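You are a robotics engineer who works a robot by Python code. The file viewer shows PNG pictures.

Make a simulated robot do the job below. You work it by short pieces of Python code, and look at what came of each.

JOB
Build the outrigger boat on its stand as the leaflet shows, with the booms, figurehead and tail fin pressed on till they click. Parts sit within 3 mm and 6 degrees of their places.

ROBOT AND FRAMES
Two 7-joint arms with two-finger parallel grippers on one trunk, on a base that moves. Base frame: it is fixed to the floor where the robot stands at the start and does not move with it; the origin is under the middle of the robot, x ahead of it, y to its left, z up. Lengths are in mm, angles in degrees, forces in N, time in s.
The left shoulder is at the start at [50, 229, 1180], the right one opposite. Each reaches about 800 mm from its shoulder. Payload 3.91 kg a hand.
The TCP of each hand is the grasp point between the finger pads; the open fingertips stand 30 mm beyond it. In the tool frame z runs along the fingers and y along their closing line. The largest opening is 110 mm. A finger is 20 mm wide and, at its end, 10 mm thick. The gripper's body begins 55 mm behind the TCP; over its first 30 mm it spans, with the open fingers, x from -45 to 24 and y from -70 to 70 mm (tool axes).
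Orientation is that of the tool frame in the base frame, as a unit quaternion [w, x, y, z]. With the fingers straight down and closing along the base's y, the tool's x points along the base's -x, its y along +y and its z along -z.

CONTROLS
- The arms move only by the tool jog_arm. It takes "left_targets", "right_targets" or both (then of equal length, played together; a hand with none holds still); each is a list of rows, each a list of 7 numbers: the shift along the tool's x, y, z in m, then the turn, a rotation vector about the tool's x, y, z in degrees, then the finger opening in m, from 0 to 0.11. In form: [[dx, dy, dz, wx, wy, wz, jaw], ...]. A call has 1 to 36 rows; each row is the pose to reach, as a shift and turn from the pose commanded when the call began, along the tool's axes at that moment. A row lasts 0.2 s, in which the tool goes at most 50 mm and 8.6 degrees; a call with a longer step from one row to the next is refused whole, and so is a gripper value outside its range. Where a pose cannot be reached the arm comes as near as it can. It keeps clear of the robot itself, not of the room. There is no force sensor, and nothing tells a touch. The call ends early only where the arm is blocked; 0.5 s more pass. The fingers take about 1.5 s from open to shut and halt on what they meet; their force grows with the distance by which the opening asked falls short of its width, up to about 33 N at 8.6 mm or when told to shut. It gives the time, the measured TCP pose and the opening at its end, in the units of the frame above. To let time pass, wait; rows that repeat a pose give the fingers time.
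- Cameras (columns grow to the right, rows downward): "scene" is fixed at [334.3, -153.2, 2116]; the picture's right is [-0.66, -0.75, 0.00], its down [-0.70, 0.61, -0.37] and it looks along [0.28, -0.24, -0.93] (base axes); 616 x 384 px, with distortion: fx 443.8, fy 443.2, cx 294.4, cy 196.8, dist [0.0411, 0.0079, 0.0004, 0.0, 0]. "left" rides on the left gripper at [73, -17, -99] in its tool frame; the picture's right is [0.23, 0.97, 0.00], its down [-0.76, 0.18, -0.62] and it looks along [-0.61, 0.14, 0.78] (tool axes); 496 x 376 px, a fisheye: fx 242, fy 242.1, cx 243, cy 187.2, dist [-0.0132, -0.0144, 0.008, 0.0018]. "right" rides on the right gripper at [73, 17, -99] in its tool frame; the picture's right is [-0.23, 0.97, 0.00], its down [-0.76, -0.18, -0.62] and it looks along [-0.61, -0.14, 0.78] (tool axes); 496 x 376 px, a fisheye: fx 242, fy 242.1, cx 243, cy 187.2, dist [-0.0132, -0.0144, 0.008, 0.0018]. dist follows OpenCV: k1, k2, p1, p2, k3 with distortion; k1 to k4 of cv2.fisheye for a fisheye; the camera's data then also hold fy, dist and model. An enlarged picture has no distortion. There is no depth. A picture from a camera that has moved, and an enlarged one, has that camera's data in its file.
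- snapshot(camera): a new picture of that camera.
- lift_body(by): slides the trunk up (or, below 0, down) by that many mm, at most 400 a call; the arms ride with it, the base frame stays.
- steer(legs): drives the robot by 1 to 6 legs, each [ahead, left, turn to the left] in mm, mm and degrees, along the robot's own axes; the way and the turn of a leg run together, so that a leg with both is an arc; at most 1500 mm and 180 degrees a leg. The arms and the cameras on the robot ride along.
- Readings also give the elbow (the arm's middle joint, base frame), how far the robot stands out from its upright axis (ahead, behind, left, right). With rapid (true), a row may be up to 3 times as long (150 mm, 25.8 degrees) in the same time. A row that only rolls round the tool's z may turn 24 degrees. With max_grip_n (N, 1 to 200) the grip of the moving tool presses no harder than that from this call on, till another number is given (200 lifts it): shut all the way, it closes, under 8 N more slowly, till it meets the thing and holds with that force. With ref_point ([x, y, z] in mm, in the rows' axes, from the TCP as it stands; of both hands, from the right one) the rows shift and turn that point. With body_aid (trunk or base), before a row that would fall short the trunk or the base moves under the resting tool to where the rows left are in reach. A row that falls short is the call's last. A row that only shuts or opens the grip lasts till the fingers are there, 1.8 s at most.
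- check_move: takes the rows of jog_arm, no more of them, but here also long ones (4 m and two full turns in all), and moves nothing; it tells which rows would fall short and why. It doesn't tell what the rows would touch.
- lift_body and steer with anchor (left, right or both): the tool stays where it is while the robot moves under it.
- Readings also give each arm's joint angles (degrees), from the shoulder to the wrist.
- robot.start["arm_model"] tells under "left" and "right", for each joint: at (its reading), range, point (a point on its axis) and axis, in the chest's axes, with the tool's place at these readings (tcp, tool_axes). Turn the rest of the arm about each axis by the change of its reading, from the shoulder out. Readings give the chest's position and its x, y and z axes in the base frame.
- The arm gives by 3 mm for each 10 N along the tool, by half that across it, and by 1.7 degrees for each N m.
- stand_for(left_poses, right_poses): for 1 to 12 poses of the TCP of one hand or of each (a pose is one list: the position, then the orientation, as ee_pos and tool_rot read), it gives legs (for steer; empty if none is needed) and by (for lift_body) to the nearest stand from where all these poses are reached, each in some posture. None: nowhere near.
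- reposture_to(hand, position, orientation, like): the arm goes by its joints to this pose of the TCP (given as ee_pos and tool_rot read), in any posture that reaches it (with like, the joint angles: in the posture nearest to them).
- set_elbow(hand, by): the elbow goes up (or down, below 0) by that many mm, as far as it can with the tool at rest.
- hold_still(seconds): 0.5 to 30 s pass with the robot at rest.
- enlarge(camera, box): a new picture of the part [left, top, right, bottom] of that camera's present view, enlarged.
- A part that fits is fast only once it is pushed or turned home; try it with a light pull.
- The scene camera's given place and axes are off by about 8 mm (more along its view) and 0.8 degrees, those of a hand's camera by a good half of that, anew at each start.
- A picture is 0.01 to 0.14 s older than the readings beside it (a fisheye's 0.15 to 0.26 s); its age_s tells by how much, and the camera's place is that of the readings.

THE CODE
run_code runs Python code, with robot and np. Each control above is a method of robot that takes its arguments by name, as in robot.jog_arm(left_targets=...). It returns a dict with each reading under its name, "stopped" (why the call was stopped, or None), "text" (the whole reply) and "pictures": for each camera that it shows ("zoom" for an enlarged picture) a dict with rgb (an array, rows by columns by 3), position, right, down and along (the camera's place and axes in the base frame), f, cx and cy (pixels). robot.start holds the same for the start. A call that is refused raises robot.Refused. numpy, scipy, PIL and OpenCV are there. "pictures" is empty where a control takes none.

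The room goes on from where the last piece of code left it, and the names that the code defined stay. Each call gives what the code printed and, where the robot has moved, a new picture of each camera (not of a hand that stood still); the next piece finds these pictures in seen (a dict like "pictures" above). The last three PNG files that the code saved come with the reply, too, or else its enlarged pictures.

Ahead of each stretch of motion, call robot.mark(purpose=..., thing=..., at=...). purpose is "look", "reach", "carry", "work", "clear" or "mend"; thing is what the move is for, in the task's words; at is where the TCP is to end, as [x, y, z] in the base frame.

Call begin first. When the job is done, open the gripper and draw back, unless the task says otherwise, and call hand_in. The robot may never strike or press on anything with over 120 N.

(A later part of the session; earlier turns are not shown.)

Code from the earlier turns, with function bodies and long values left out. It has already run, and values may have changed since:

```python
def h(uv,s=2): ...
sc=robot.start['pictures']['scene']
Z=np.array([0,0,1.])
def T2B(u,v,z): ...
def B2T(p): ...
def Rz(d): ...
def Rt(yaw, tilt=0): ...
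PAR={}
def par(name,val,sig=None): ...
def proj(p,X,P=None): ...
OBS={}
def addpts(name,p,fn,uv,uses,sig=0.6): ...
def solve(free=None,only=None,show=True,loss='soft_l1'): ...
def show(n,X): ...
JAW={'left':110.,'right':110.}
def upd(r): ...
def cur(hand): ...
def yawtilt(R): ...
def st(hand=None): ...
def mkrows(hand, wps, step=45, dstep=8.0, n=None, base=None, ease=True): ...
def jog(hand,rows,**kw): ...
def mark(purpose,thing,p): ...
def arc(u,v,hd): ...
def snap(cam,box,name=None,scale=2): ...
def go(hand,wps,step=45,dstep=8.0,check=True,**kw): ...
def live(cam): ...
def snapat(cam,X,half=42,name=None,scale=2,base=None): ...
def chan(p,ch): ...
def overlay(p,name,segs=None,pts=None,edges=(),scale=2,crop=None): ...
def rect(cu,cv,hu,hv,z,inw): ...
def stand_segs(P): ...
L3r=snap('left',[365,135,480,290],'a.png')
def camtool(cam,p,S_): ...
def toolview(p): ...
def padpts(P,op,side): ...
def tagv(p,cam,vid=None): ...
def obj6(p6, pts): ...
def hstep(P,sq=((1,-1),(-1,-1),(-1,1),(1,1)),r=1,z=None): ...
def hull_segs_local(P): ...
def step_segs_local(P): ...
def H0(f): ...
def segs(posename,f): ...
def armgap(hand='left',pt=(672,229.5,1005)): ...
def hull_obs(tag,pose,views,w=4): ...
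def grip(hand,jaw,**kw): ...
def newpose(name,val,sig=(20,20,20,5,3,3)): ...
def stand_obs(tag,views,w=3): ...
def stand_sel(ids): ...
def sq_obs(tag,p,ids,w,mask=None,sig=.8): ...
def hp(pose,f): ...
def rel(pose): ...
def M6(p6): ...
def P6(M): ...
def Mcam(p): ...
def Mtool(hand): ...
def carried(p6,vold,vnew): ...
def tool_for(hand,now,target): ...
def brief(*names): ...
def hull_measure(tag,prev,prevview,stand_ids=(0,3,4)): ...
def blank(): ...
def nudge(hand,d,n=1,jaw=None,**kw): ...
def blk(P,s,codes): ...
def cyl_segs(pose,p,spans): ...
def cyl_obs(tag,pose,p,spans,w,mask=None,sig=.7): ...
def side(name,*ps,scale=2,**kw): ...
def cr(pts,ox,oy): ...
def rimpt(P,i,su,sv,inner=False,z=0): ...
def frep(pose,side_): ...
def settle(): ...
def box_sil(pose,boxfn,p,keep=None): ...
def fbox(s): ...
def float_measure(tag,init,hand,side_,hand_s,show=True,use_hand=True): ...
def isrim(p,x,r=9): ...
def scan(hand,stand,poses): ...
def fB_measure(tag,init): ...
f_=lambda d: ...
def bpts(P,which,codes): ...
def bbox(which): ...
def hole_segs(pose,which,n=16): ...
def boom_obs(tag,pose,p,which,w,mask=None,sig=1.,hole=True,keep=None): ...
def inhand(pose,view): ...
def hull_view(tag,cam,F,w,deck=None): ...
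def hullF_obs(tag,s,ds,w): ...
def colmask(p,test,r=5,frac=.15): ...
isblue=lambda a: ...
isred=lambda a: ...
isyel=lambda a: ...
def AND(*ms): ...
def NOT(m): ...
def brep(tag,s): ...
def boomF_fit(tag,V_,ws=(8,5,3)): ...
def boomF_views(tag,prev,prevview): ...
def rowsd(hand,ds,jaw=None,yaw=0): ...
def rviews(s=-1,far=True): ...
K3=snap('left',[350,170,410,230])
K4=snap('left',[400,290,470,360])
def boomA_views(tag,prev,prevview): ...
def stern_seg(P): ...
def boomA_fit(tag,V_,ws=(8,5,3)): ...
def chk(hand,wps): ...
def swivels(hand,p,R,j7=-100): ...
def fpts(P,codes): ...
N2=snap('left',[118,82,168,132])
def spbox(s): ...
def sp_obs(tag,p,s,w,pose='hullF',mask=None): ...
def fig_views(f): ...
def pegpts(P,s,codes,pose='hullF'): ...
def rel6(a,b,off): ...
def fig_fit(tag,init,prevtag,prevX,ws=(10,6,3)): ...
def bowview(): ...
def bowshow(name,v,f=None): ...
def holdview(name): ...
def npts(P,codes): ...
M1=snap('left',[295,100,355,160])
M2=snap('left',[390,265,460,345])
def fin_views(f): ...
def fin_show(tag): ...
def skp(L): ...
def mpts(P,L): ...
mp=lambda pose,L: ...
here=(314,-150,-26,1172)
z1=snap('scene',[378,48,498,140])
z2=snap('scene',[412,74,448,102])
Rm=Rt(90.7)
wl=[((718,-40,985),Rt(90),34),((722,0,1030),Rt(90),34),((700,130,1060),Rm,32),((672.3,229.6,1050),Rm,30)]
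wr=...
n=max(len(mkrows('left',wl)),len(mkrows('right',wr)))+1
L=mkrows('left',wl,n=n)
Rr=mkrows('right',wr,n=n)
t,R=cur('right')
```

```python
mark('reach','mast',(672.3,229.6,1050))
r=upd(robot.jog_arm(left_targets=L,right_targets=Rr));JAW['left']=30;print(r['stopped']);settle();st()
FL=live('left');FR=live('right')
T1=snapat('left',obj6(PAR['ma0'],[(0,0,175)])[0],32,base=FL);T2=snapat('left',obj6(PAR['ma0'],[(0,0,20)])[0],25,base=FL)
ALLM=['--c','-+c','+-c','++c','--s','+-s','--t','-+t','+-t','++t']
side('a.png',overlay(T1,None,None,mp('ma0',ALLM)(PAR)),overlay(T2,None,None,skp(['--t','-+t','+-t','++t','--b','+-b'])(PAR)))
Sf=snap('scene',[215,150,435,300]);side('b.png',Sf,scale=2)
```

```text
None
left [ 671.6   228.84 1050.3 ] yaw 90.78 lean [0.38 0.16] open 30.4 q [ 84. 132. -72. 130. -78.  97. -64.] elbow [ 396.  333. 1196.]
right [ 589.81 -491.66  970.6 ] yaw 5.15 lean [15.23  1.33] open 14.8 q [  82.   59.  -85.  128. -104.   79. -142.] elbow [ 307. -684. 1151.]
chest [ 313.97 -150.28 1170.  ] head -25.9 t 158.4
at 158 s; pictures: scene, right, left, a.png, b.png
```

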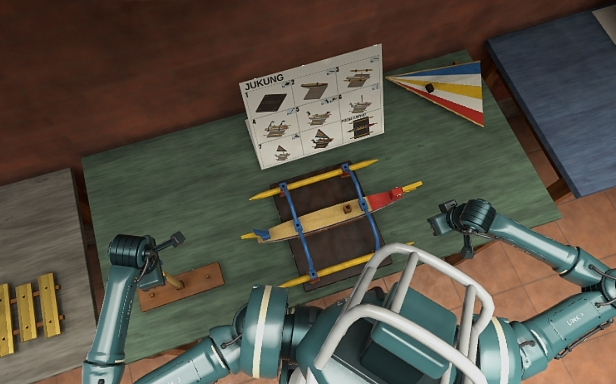

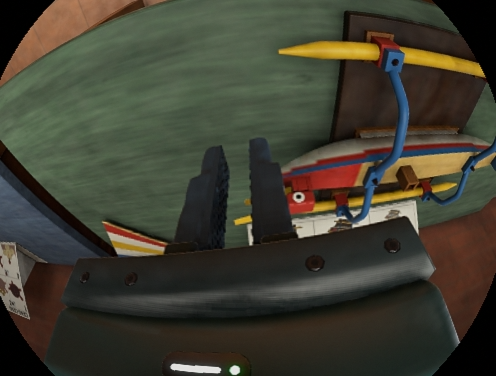

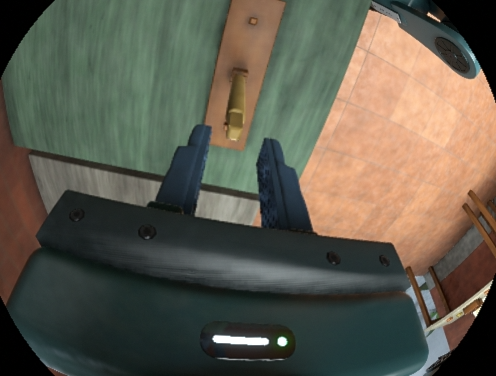

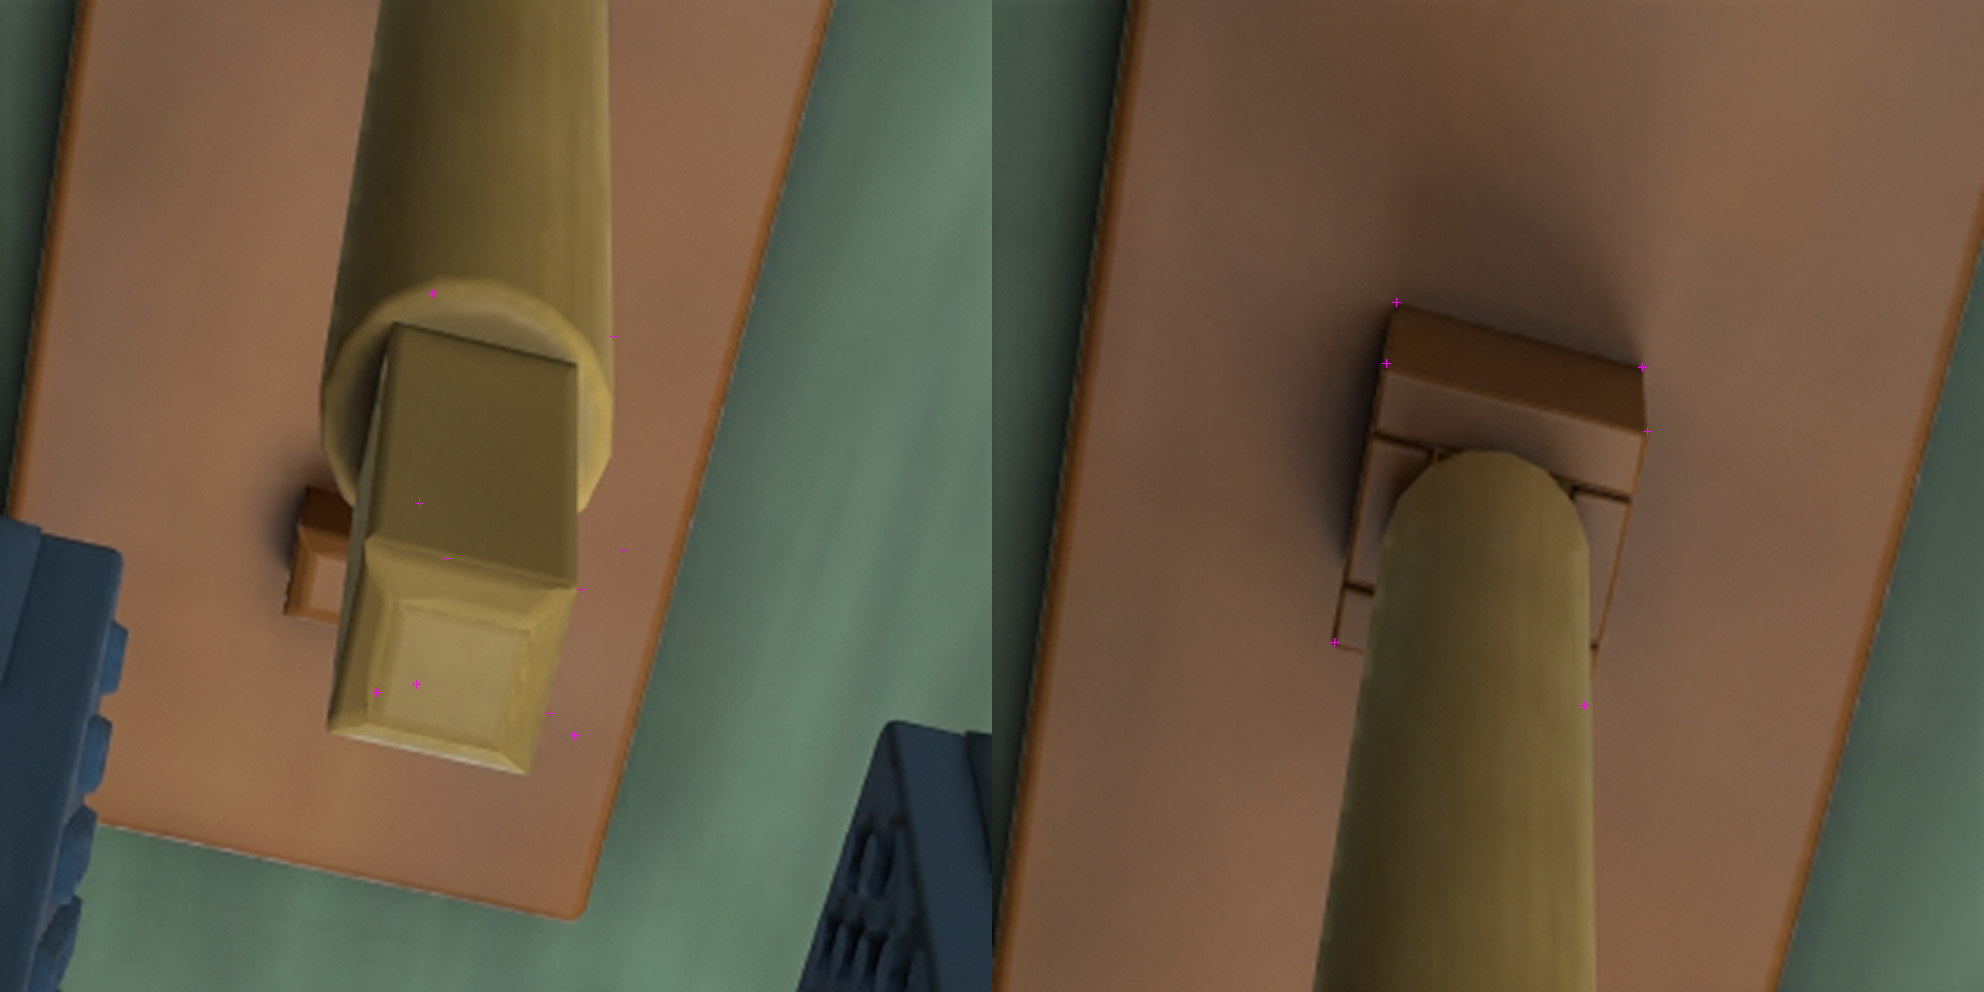

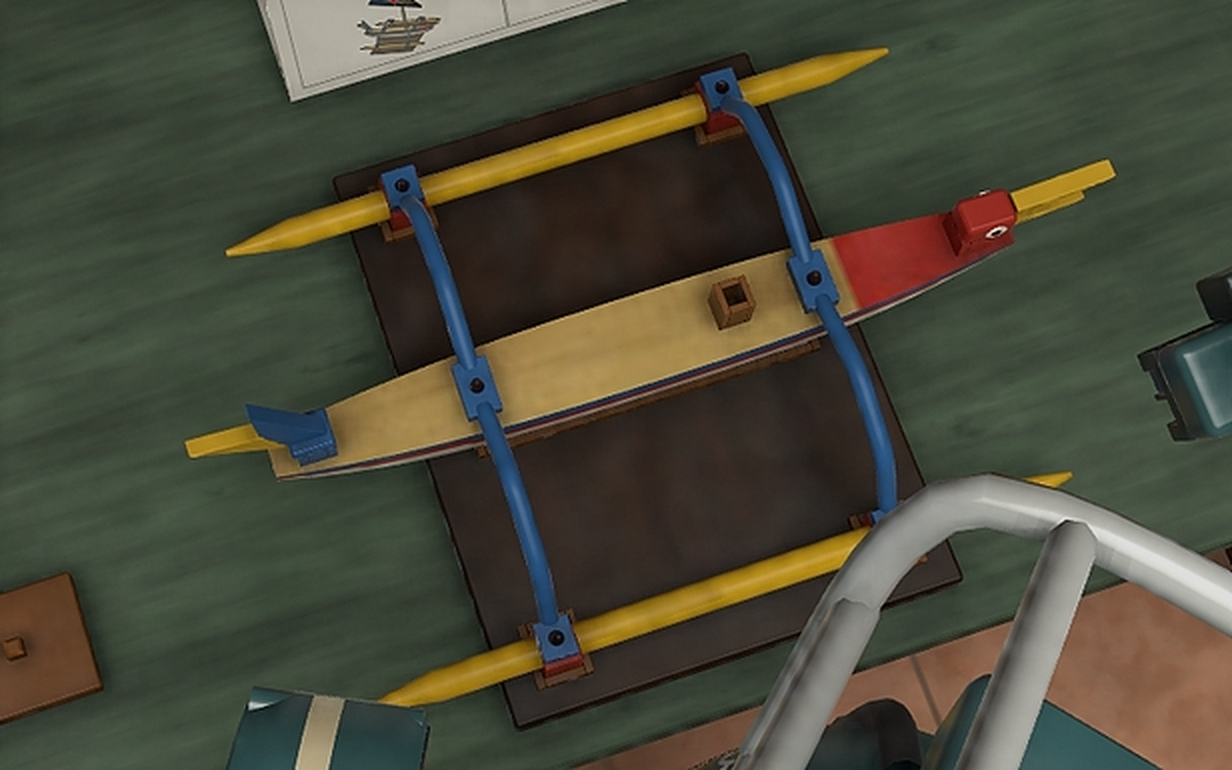

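```python
addpts('mt_T1',T1,mp('ma0',['+-c','--c','++c','-+c','+-s','--s']),h([(365,539),(577,587),(327,731),(527,775),(393,322),(577,364)]),['ma0','ma'],1.0)
addpts('ms_T2',T2,skp(['+-t','--t','++t','+-b','--b']),h([(1384-992,369),(1647-992,434),(1333-992,645),(1396-992,305),(1643-992,370)]),['sk','skd'],1.0)
solve(free=['ma','sk','v_'+T1['vid'],'v_'+K4['vid'],'v_'+M1['vid'],'v_'+N2['vid']],only=['mt_','ms_'],show=['ma','sk','v_'+T1['vid']])
top=obj6(PAR['ma0'],[(0,0,175)])[0]; print(B2T(top))
print(inhand('ma0',T1));blank()
```

```text
ma [  4.95 159.58 186.55 188.22   3.26] +- [0.03 0.31 0.28 0.29 0.12]
ma0 [672.3  229.76 816.     0.81   0.02   0.05] +- [0.45 0.48 0.01 0.36 0.13 0.14]
sk [672.33 229.77 815.42   0.86  -0.13   0.09] +- [0.24 0.24 0.45 0.15 0.13 0.12]
skd [10.23 23.23] +- [0.03 0.14]
v_L131 [ 0.06  0.04 -0.02  0.02 -0.02 -0.02] +- [0.27 0.28 0.37 0.04 0.04 0.05]
{'ms_M1': 0.46, 'ms_N2': 0.78, 'ms_K3': 0.64, 'mt_K4': 0.84, 'mt_M2': 0.26, 'mt_base': 0.04, 'mt_T1': 0.43, 'ms_T2': 0.58}
[672.35 229.61 991.  ]
origin in tool [  0.4    0.5  234.54]
[[ -0.    -1.    -0.01   0.4 ]
 [ -1.     0.    -0.01   0.5 ]
 [  0.01   0.01  -1.   234.54]
 [  0.     0.     0.     1.  ]]
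at 158 s; pictures: z.png
```

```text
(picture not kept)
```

```python
G=np.array([672.35,229.7,1009.])
mark('reach','mast',G)
r=go('left',[(G+[0,0,16],Rt(90.8),26),(G,Rt(90.8),22)],step=22);settle()
T3=snap('left',[195,85,285,175]);overlay(T3,'a.png',None,mp('ma0',ALLM)(PAR));print(inhand('ma0',T3))
```

```text
left [ 672.84  227.95 1007.  ] yaw 90.53 lean [-0.22 -0.13] open 22.2 q [ 82. 132. -81. 131. -84.  90. -65.] elbow [ 390.  338. 1199.]
chest [ 313.97 -150.28 1170.  ] head -25.9 t 159.3
origin in tool [ -1.35  -0.39 191.93]
[[ -0.    -1.     0.    -1.35]
 [ -1.     0.     0.    -0.39]
 [ -0.    -0.    -1.   191.93]
 [  0.     0.     0.     1.  ]]
at 160 s; pictures: scene, left, a.png
```

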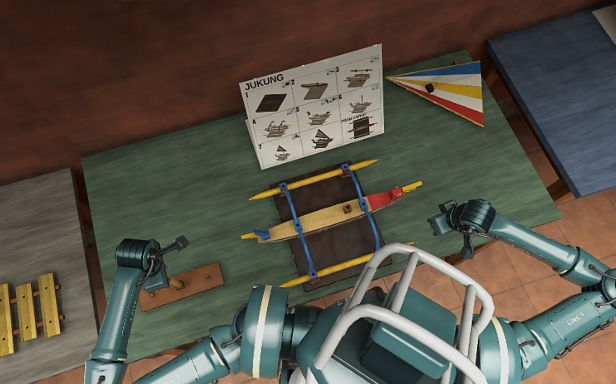

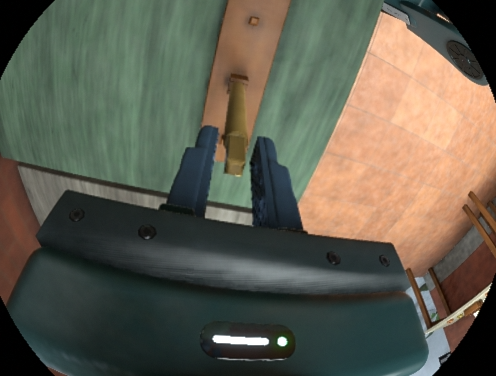

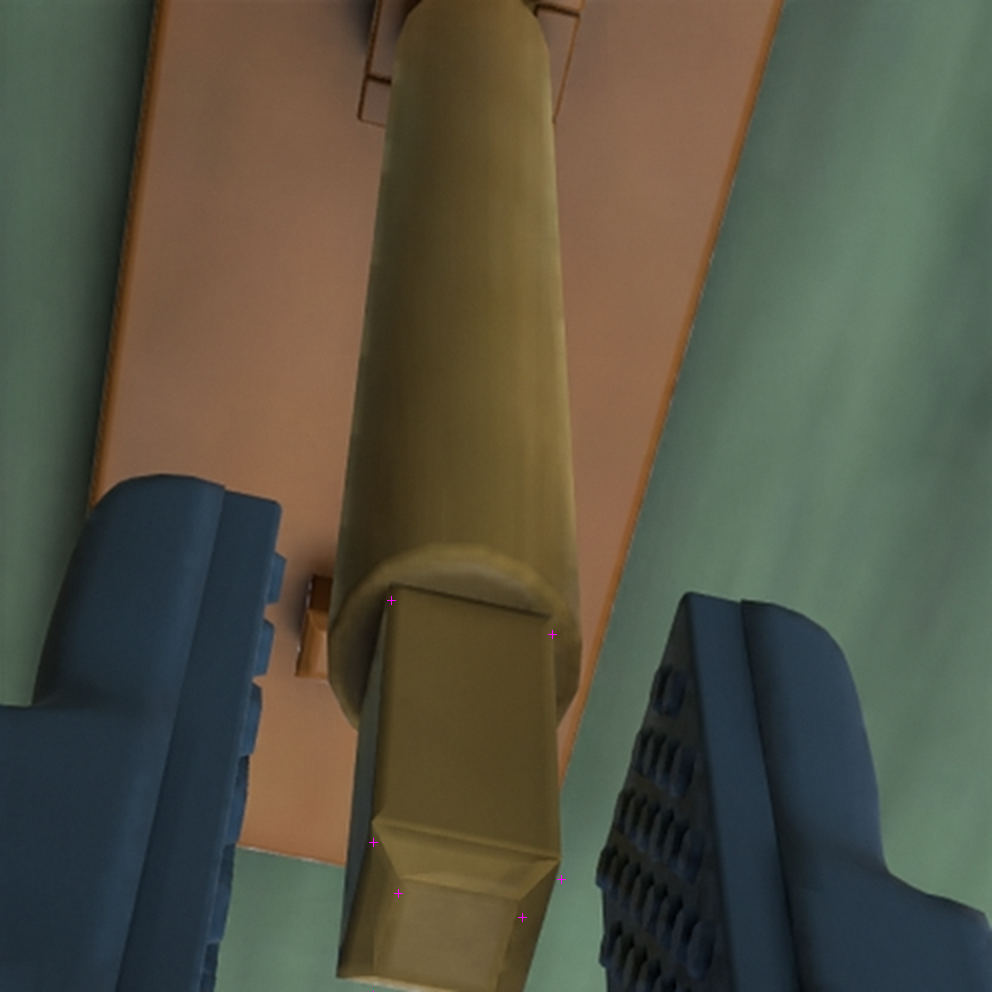

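```python
grip('left',0);settle()
T4=snap('left',[195,85,285,175]);T4b=snapat('left',obj6(PAR['ma0'],[(0,0,20)])[0],20)
side('a.png',overlay(T4,None,None,mp('ma0',ALLM)(PAR)),overlay(T4b,None,None,skp(['--t','-+t','+-t','++t','--b','+-b'])(PAR)))
```

```text
left [ 673.12  228.06 1007.4 ] yaw 90.63 lean [-0.32 -0.07] open 8.7 q [ 82. 132. -81. 131. -84.  90. -65.] elbow [ 392.  339. 1201.]
chest [ 313.97 -150.28 1170.  ] head -25.9 t 160.6
at 161 s; pictures: scene, left, a.png
```

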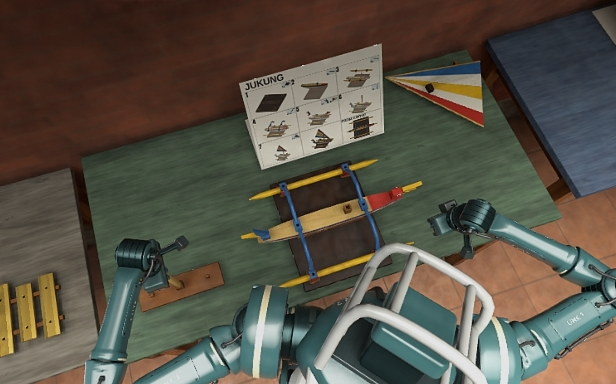

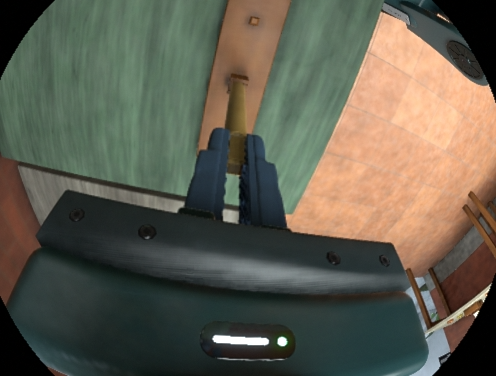

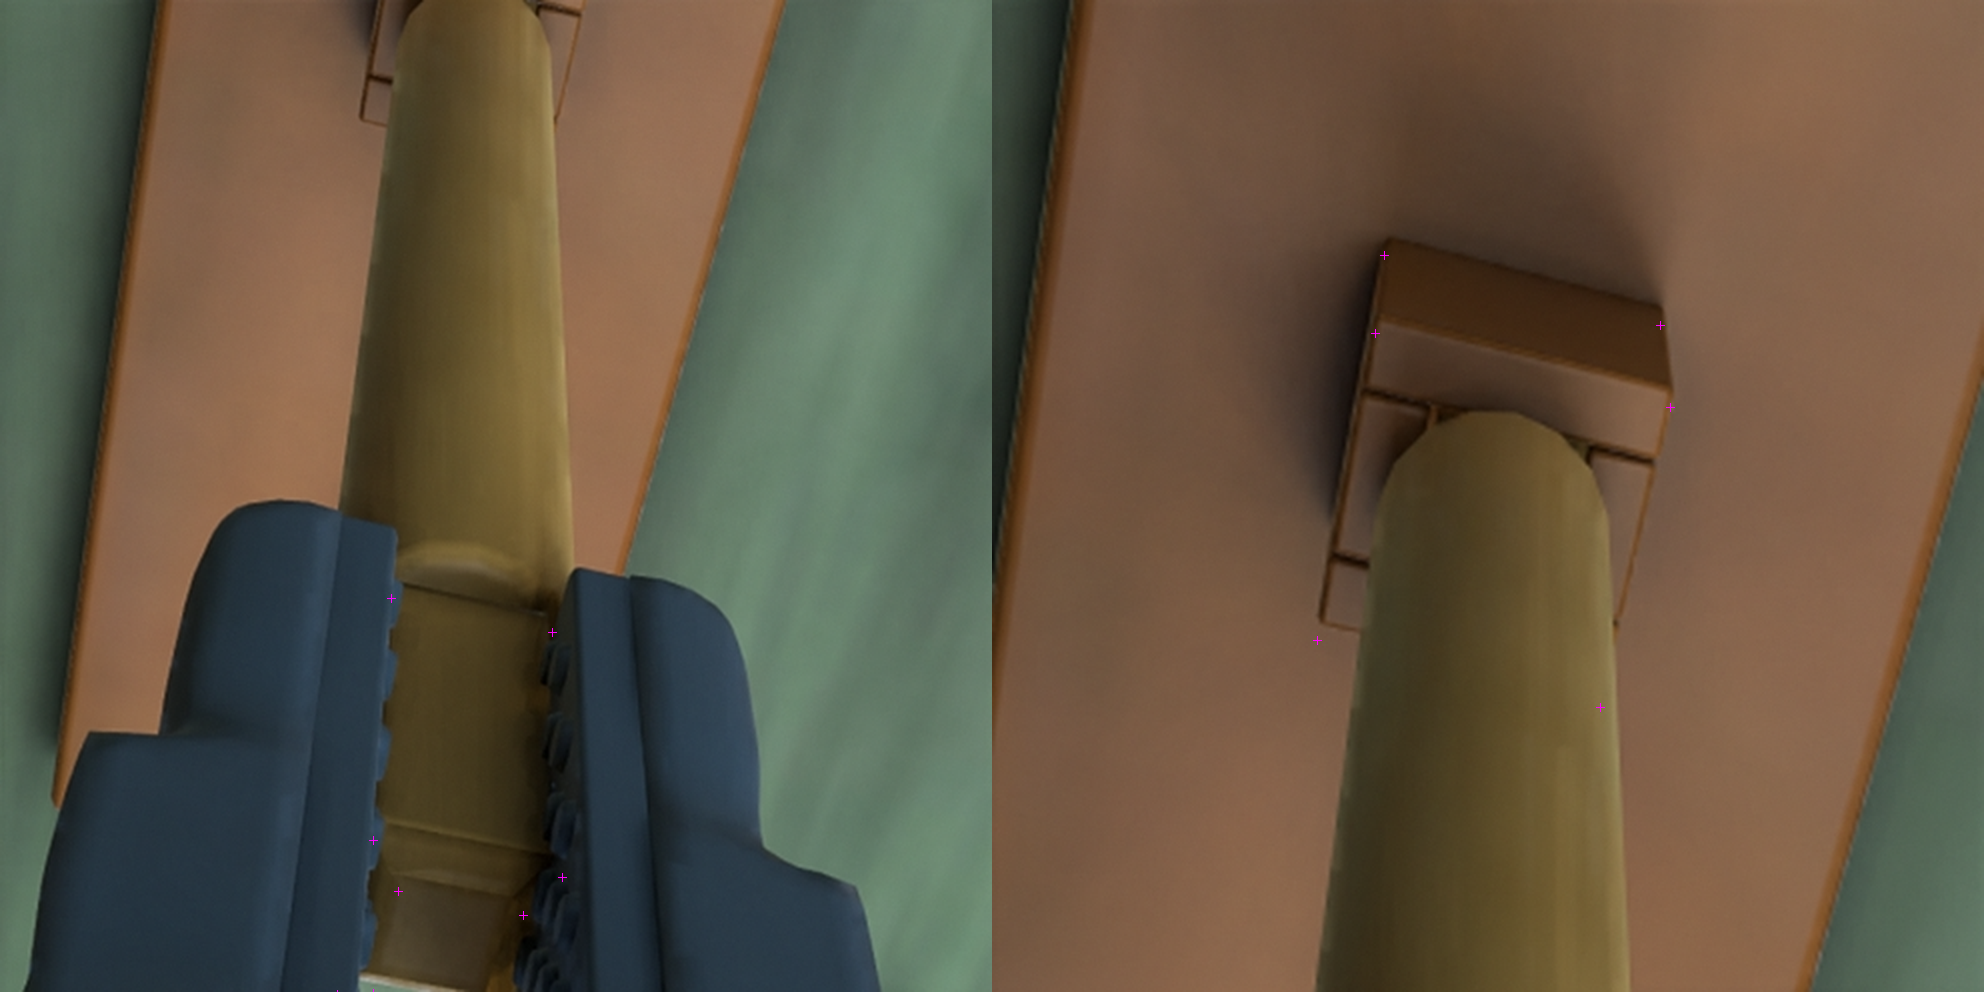

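```python
addpts('ms_T4',T4b,skp(['+-t','--t','++t','+-b','--b']),h([(1378-992,320),(1673-992,391),(1319-992,622),(1388-992,237),(1662-992,307)]),['sk','skd'],1.0)
solve(free=['v_'+T4b['vid']],only=['ms_T4']);Mih=inhand('ma0',T4b)
stepT=B2T(obj6(PAR['hullF'],[(0,PAR['hstep'][0],PAR['hstep'][3])])[0]);print(stepT,PAR['hullF'])
tgM=np.r_[stepT+[0,0,11],0.3,0,0]
Mt=M6(tgM)@np.linalg.inv(Mih);Pt,Rh_=B2T(Mt[:3,3]),Mt[:3,:3];print(Pt)
t0=B2T(cur('left')[0]);R0=cur('left')[1]
wps=[(t0+[0,0,18],R0,0),(t0+[0,0,42],R0,0),((700,190,1095),R0,0),((765,60,1122),R0,0),((778,-60,1128),Rh_,0),((748,-210,1126),Rh_,0),(Pt+[2,8,8],Rh_,0),(Pt,Rh_,0)]
rows=rowsd('left',[(0,0,7),(0,0,18),(0,0,32)])
t,R=cur('left');rest=mkrows('left',wps[2:],base=(t+Z*32,R))
for x in rest: x[:3]=[float(a+b) for a,b in zip(x[:3],rows[-1][:3])]
rows=rows+rest;print(np.round([B2T(t+R@np.array(x[:3])*1000) for x in rows]));c=robot.check_move(left_targets=rows)['text'];print(c)
if 'every row is in reach' in c:
    mark('carry','mast',Pt);r=jog('left',rows);print(r['stopped']);settle();st()
```

```text
v_L135 [-0.11  0.69  0.26 -0.07 -0.01 -0.01] +- [0.22 0.25 0.36 0.04 0.04 0.05]
{'ms_T4': 0.91}
origin in tool [ -0.24  -0.37 192.32]
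[ 719.21 -288.51  906.03] [ 718.93 -238.29  877.69    0.32    0.01   -0.05]
[ 719.72 -288.65 1109.36]
[[ 673.  228. 1014.]
 [ 673.  228. 1025.]
 [ 673.  228. 1039.]
 [ 680.  219. 1059.]
 [ 696.  197. 1091.]
 [ 717.  164. 1105.]
 [ 738.  129. 1113.]
 [ 756.   91. 1119.]
 [ 767.   51. 1123.]
 [ 773.   10. 1126.]
 [ 777.  -32. 1128.]
 [ 778.  -73. 1128.]
 [ 772. -115. 1128.]
 [ 763. -156. 1127.]
 [ 752. -196. 1126.]
 [ 739. -236. 1125.]
 [ 724. -274. 1119.]
 [ 720. -289. 1109.]]
every row is in reach
None
left [ 721.55 -286.36 1110.4 ] yaw 90.12 lean [-0.06 -0.1 ] open 8.7 q [105.  24. -85.  97. -74.  99.  11.] elbow [ 758.    8. 1252.]
right [ 589.9  -491.62  970.6 ] yaw 5.05 lean [15.36  1.23] open 14.8 q [  82.   59.  -84.  128. -104.   79. -142.] elbow [ 305. -681. 1148.]
chest [ 315.63 -149.58 1171.4 ] head -25.9 t 166.2
at 166 s; pictures: scene, left
```

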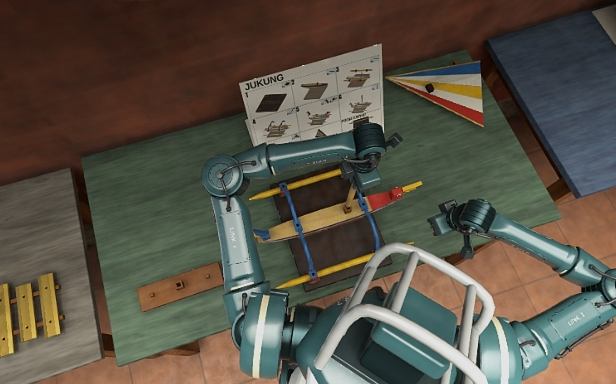

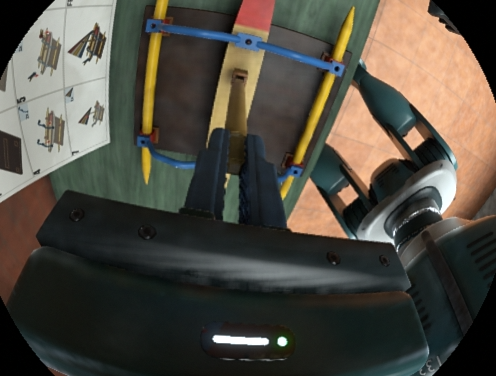

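```python
def mast_views():
    FL=live('left');FR=live('right');X=T2B(*stepT)
    return dict(L=snapat('left',X,20,base=FL),Lt=snap('left',[195,85,285,175]),R=snapat('right',X+Z*10,22,base=FR),S=snapat('scene',X+Z*15,18,base=sc))
Y1=mast_views()
newpose('ma1',carried(PAR['ma0'],T4b,Y1['L']),(2,2,2,.5,.5,.5));print(PAR['ma1'])
def foot(P,pose):
    w=P['ma'][0];return obj6(P[pose],[(a*w,b*w,z) for a in(-1,1) for b in(-1,1) for z in(1.6,28)])
sg=segs('hullF',step_segs_local)(PAR)
side('a.png',overlay(Y1['L'],None,sg,foot(PAR,'ma1')),overlay(Y1['R'],None,sg,foot(PAR,'ma1')))
overlay(Y1['S'],'b.png',sg,foot(PAR,'ma1'))
```

```text
[ 721.53 -285.99  918.41    0.36   -0.19    0.08]
at 166 s; pictures: a.png, b.png
```

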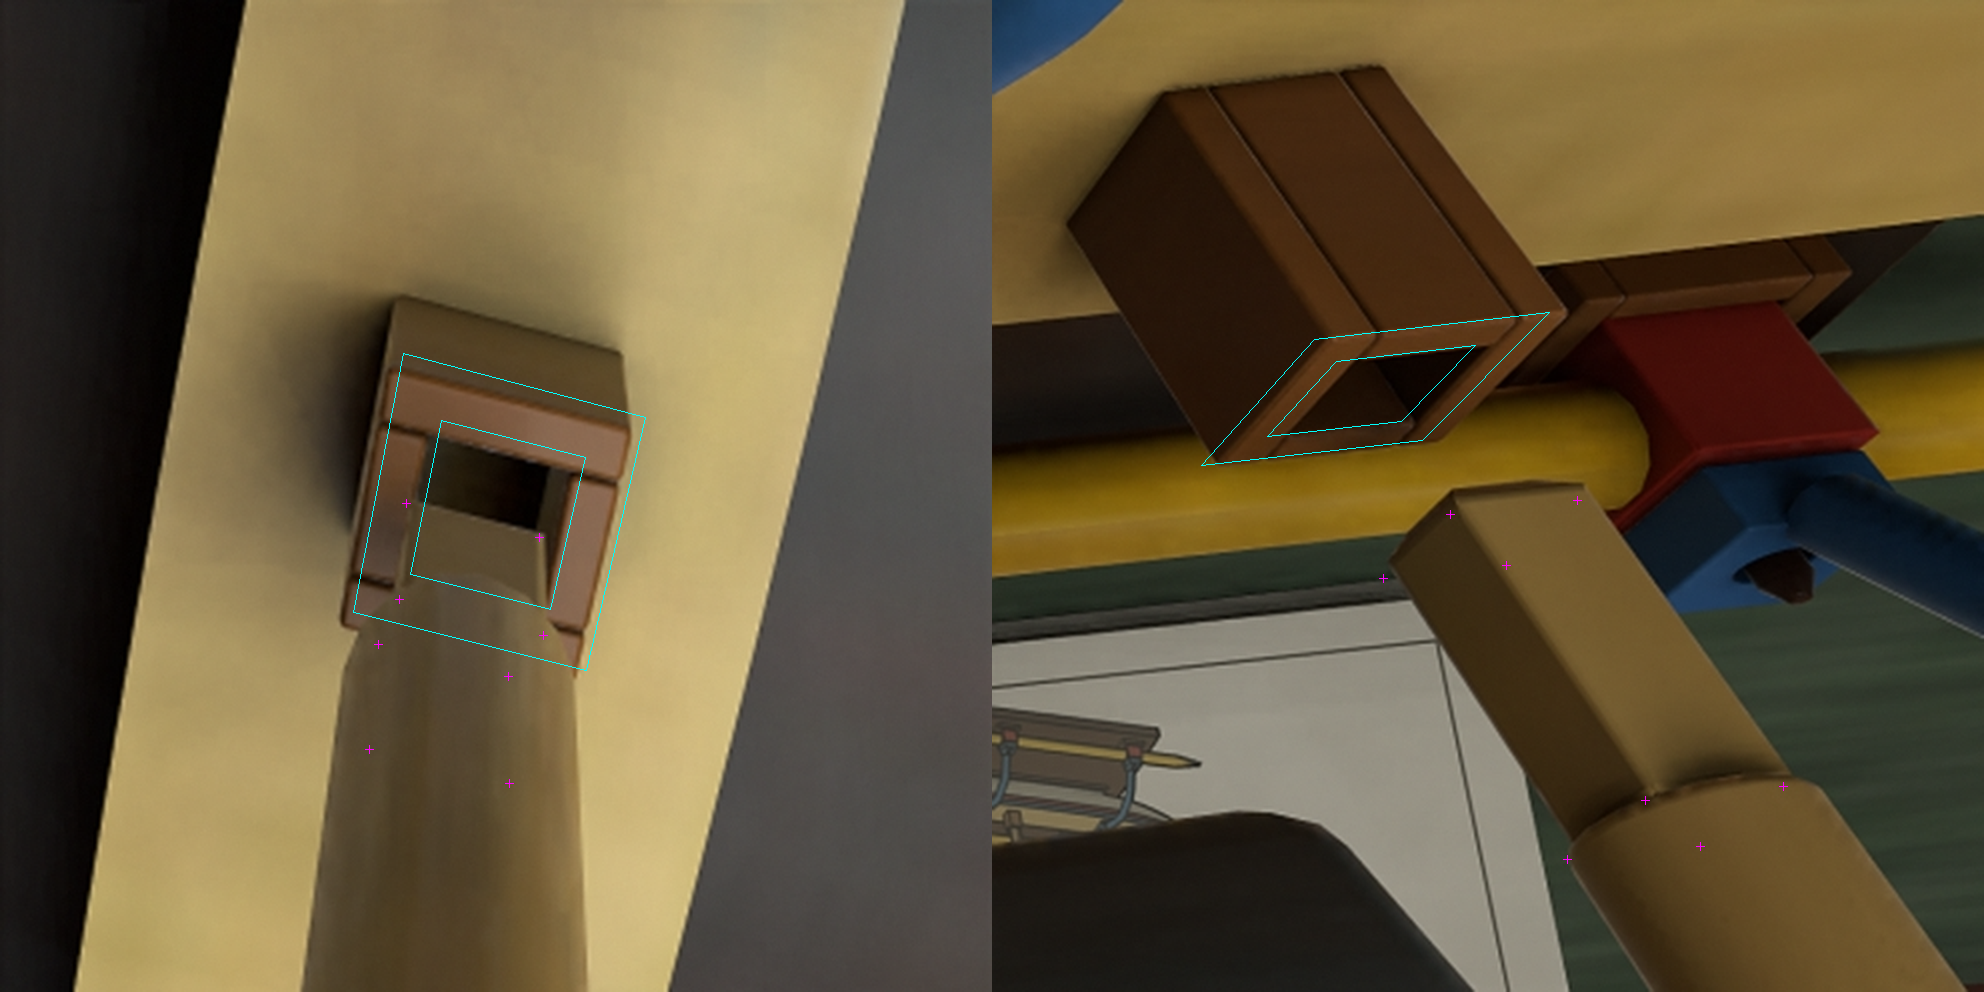

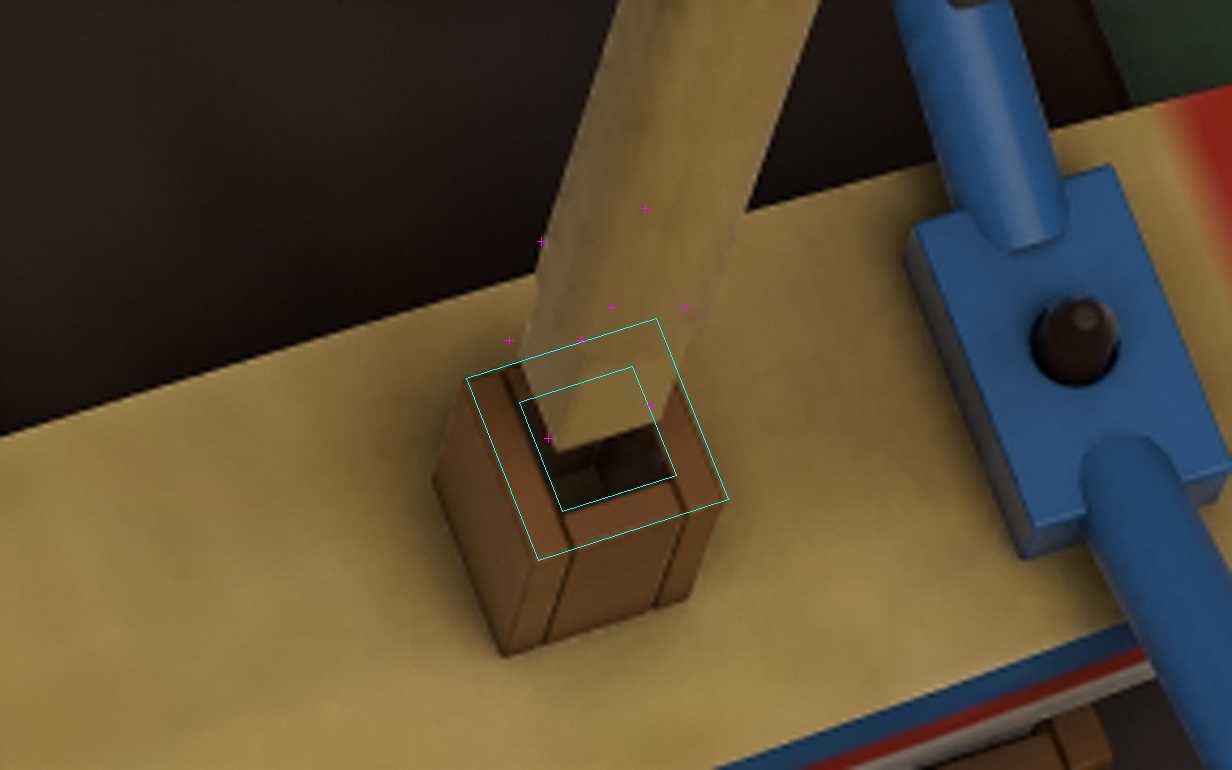

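```python
newpose('stp',np.r_[stepT[:2],877.7,.3,0,0],(1.5,1.5,.7,.5,.2,.2));par('mf',[1.6,28.3],[1,1])
def stp(L): return lambda P:obj6(P['stp'],[((1 if s[0]=='+' else -1)*P['hstep'][1],(1 if s[1]=='+' else -1)*P['hstep'][1],P['hstep'][3] if s[2]=='t' else 0) for s in L])
def ft(pose,L): return lambda P:obj6(P[pose],[((1 if s[0]=='+' else -1)*P['ma'][0],(1 if s[1]=='+' else -1)*P['ma'][0],P['mf'][0 if s[2]=='f' else 1]) for s in L])
addpts('m1_Ls',Y1['L'],stp(['+-t','--t','++t','+-b','--b']),h([(388,369),(630,429),(342,626),(399,296),(622,353)]),['stp'],1.0)
addpts('m1_Lf',Y1['L'],ft('ma1',['+-f','--f']),h([(416,503),(546,534)]),['ma1','mf'],1.0)
addpts('m1_Rs',Y1['R'],stp(['--t','-+t','+-t','--b','-+b','+-b']),h([(326,340),(575,314),(220,465),(174,92),(392,67),(75,223)]),['stp'],1.2)
addpts('m1_Rf',Y1['R'],ft('ma1',['--f','-+f','+-f','--s','-+s']),h([(463,491),(592,485),(397,561),(663,792),(797,776)]),['ma1','mf'],1.2)
addpts('m1_Ss',Y1['S'],stp(['-+t','--t','++t','-+b','--b','++b']),h([(538,561),(725,502),(467,380),(503,658),(688,600),(432,480)]),['stp'],1.0)
addpts('m1_Sf',Y1['S'],ft('ma1',['-+f','--f']),h([(557,454),(661,421)]),['ma1','mf'],1.0)
solve(free=['stp','ma1','mf','v_'+Y1['L']['vid'],'v_'+Y1['R']['vid']],only=['m1_']);print(PAR['ma1']-PAR['stp']);blank()
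```

```text
ma1 [ 720.15 -286.63  917.54    0.28    0.03    0.37] +- [0.14 0.12 0.74 0.4  0.4  0.36]
mf [ 1.32 28.36] +- [0.67 0.68]
stp [ 719.14 -288.    878.03    0.58   -0.      0.35] +- [0.13 0.11 0.37 0.21 0.14 0.14]
v_L137 [ 0.66 -0.23 -0.24  0.04  0.05  0.03] +- [0.24 0.29 0.37 0.04 0.04 0.05]
v_R137 [-0.5  -0.06  0.07  0.   -0.05 -0.02] +- [0.33 0.28 0.35 0.05 0.04 0.05]
{'m1_Ls': 0.6, 'm1_Lf': 0.76, 'm1_Rs': 2.26, 'm1_Rf': 0.91, 'm1_Ss': 0.69, 'm1_Sf': 0.46}
[ 1.01  1.38 39.51 -0.3   0.03  0.02]
at 166 s; pictures: z.png
```

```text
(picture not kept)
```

```python
mark('carry','mast',(720,-288,1071))
r=jog('left',rowsd('left',[(-1,-1.4,-3),(-1,-1.4,-8),(-1,-1.4,-13),(-1,-1.4,-17)]));settle();st('left')
Y2=mast_views();newpose('ma2',carried(PAR['ma1'],Y1['L'],Y2['L']),(2,2,2,.5,.5,.5));print(PAR['ma2']-PAR['stp'])
side('a.png',overlay(Y2['L'],None,None,None),overlay(Y2['R'],None,None,ft('ma2',['--s','-+s','+-s'])(PAR)))
```

```text
left [ 719.83 -287.95 1094.6 ] yaw 90.21 lean [-0.06 -0.1 ] open 8.7 q [105.  24. -88.  98. -75.  96.  11.] elbow [ 759.    6. 1245.]
chest [ 314.75 -150.6  1168.6 ] head -25.9 t 167.7
[ 0.04  0.29 23.79 -0.33  0.02  0.08]
at 168 s; pictures: scene, left, a.png
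```

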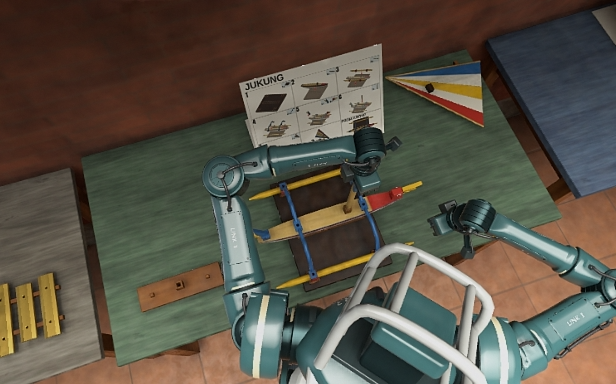

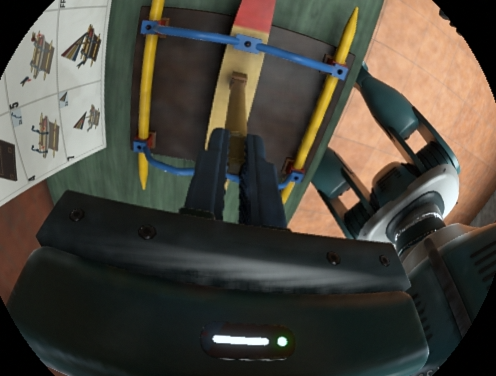

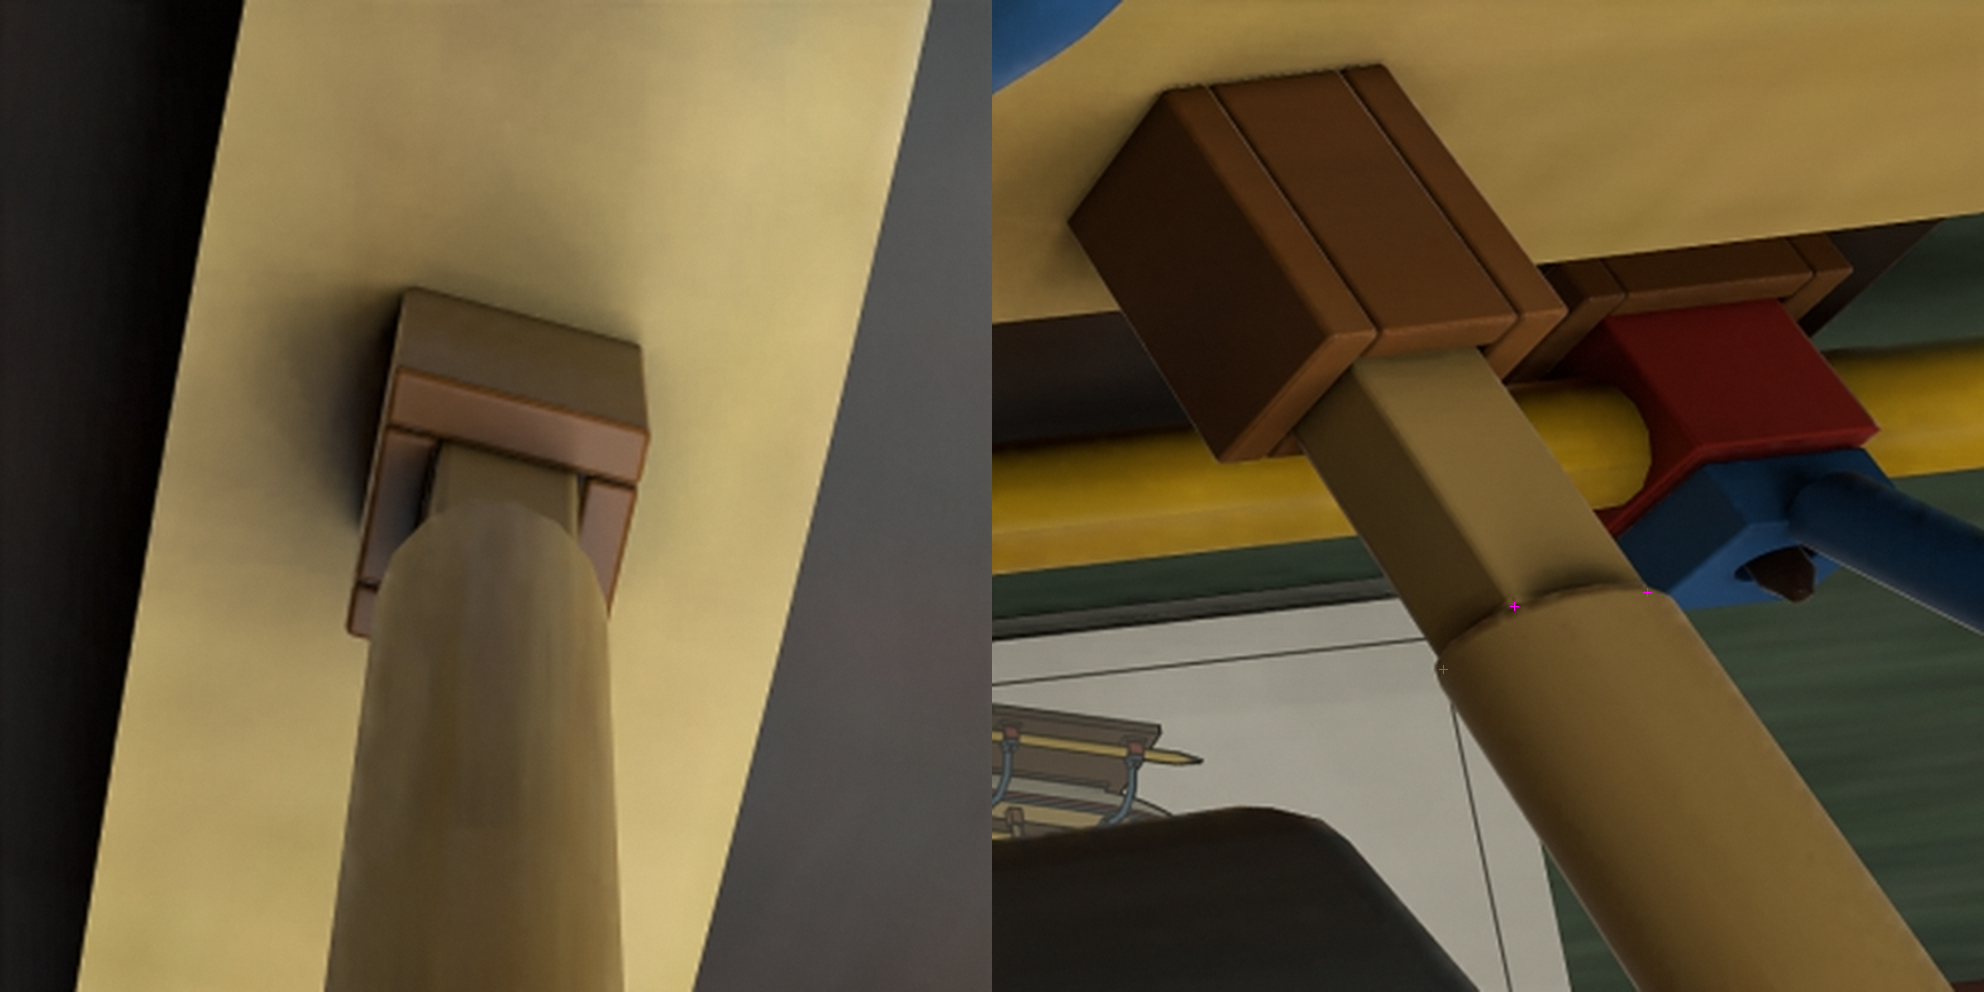

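```python
r=jog('left',rowsd('left',[(0,0,-6),(0,0,-14),(0,0,-21),(0,0,-25.5)]));settle();st('left')
Y3=mast_views();newpose('ma3',carried(PAR['ma1'],Y1['L'],Y3['L']),(2,2,2,.5,.5,.5));print(PAR['ma3']-PAR['stp'])
side('a.png',overlay(Y3['L'],None,None,None),overlay(Y3['R'],None,None,ft('ma3',['--s','-+s','+-s'])(PAR)))
```

```text
left [ 719.75 -289.83 1072.4 ] yaw 90.21 lean [ 0.1  -0.06] open 8.7 q [103.  24. -89.  99. -77.  94.  12.] elbow [ 761.    8. 1236.]
chest [ 314.36 -150.44 1168.7 ] head -25.9 t 169.3
[-0.15 -0.81  2.07 -0.33 -0.01  0.14]
at 169 s; pictures: scene, left, a.png
```

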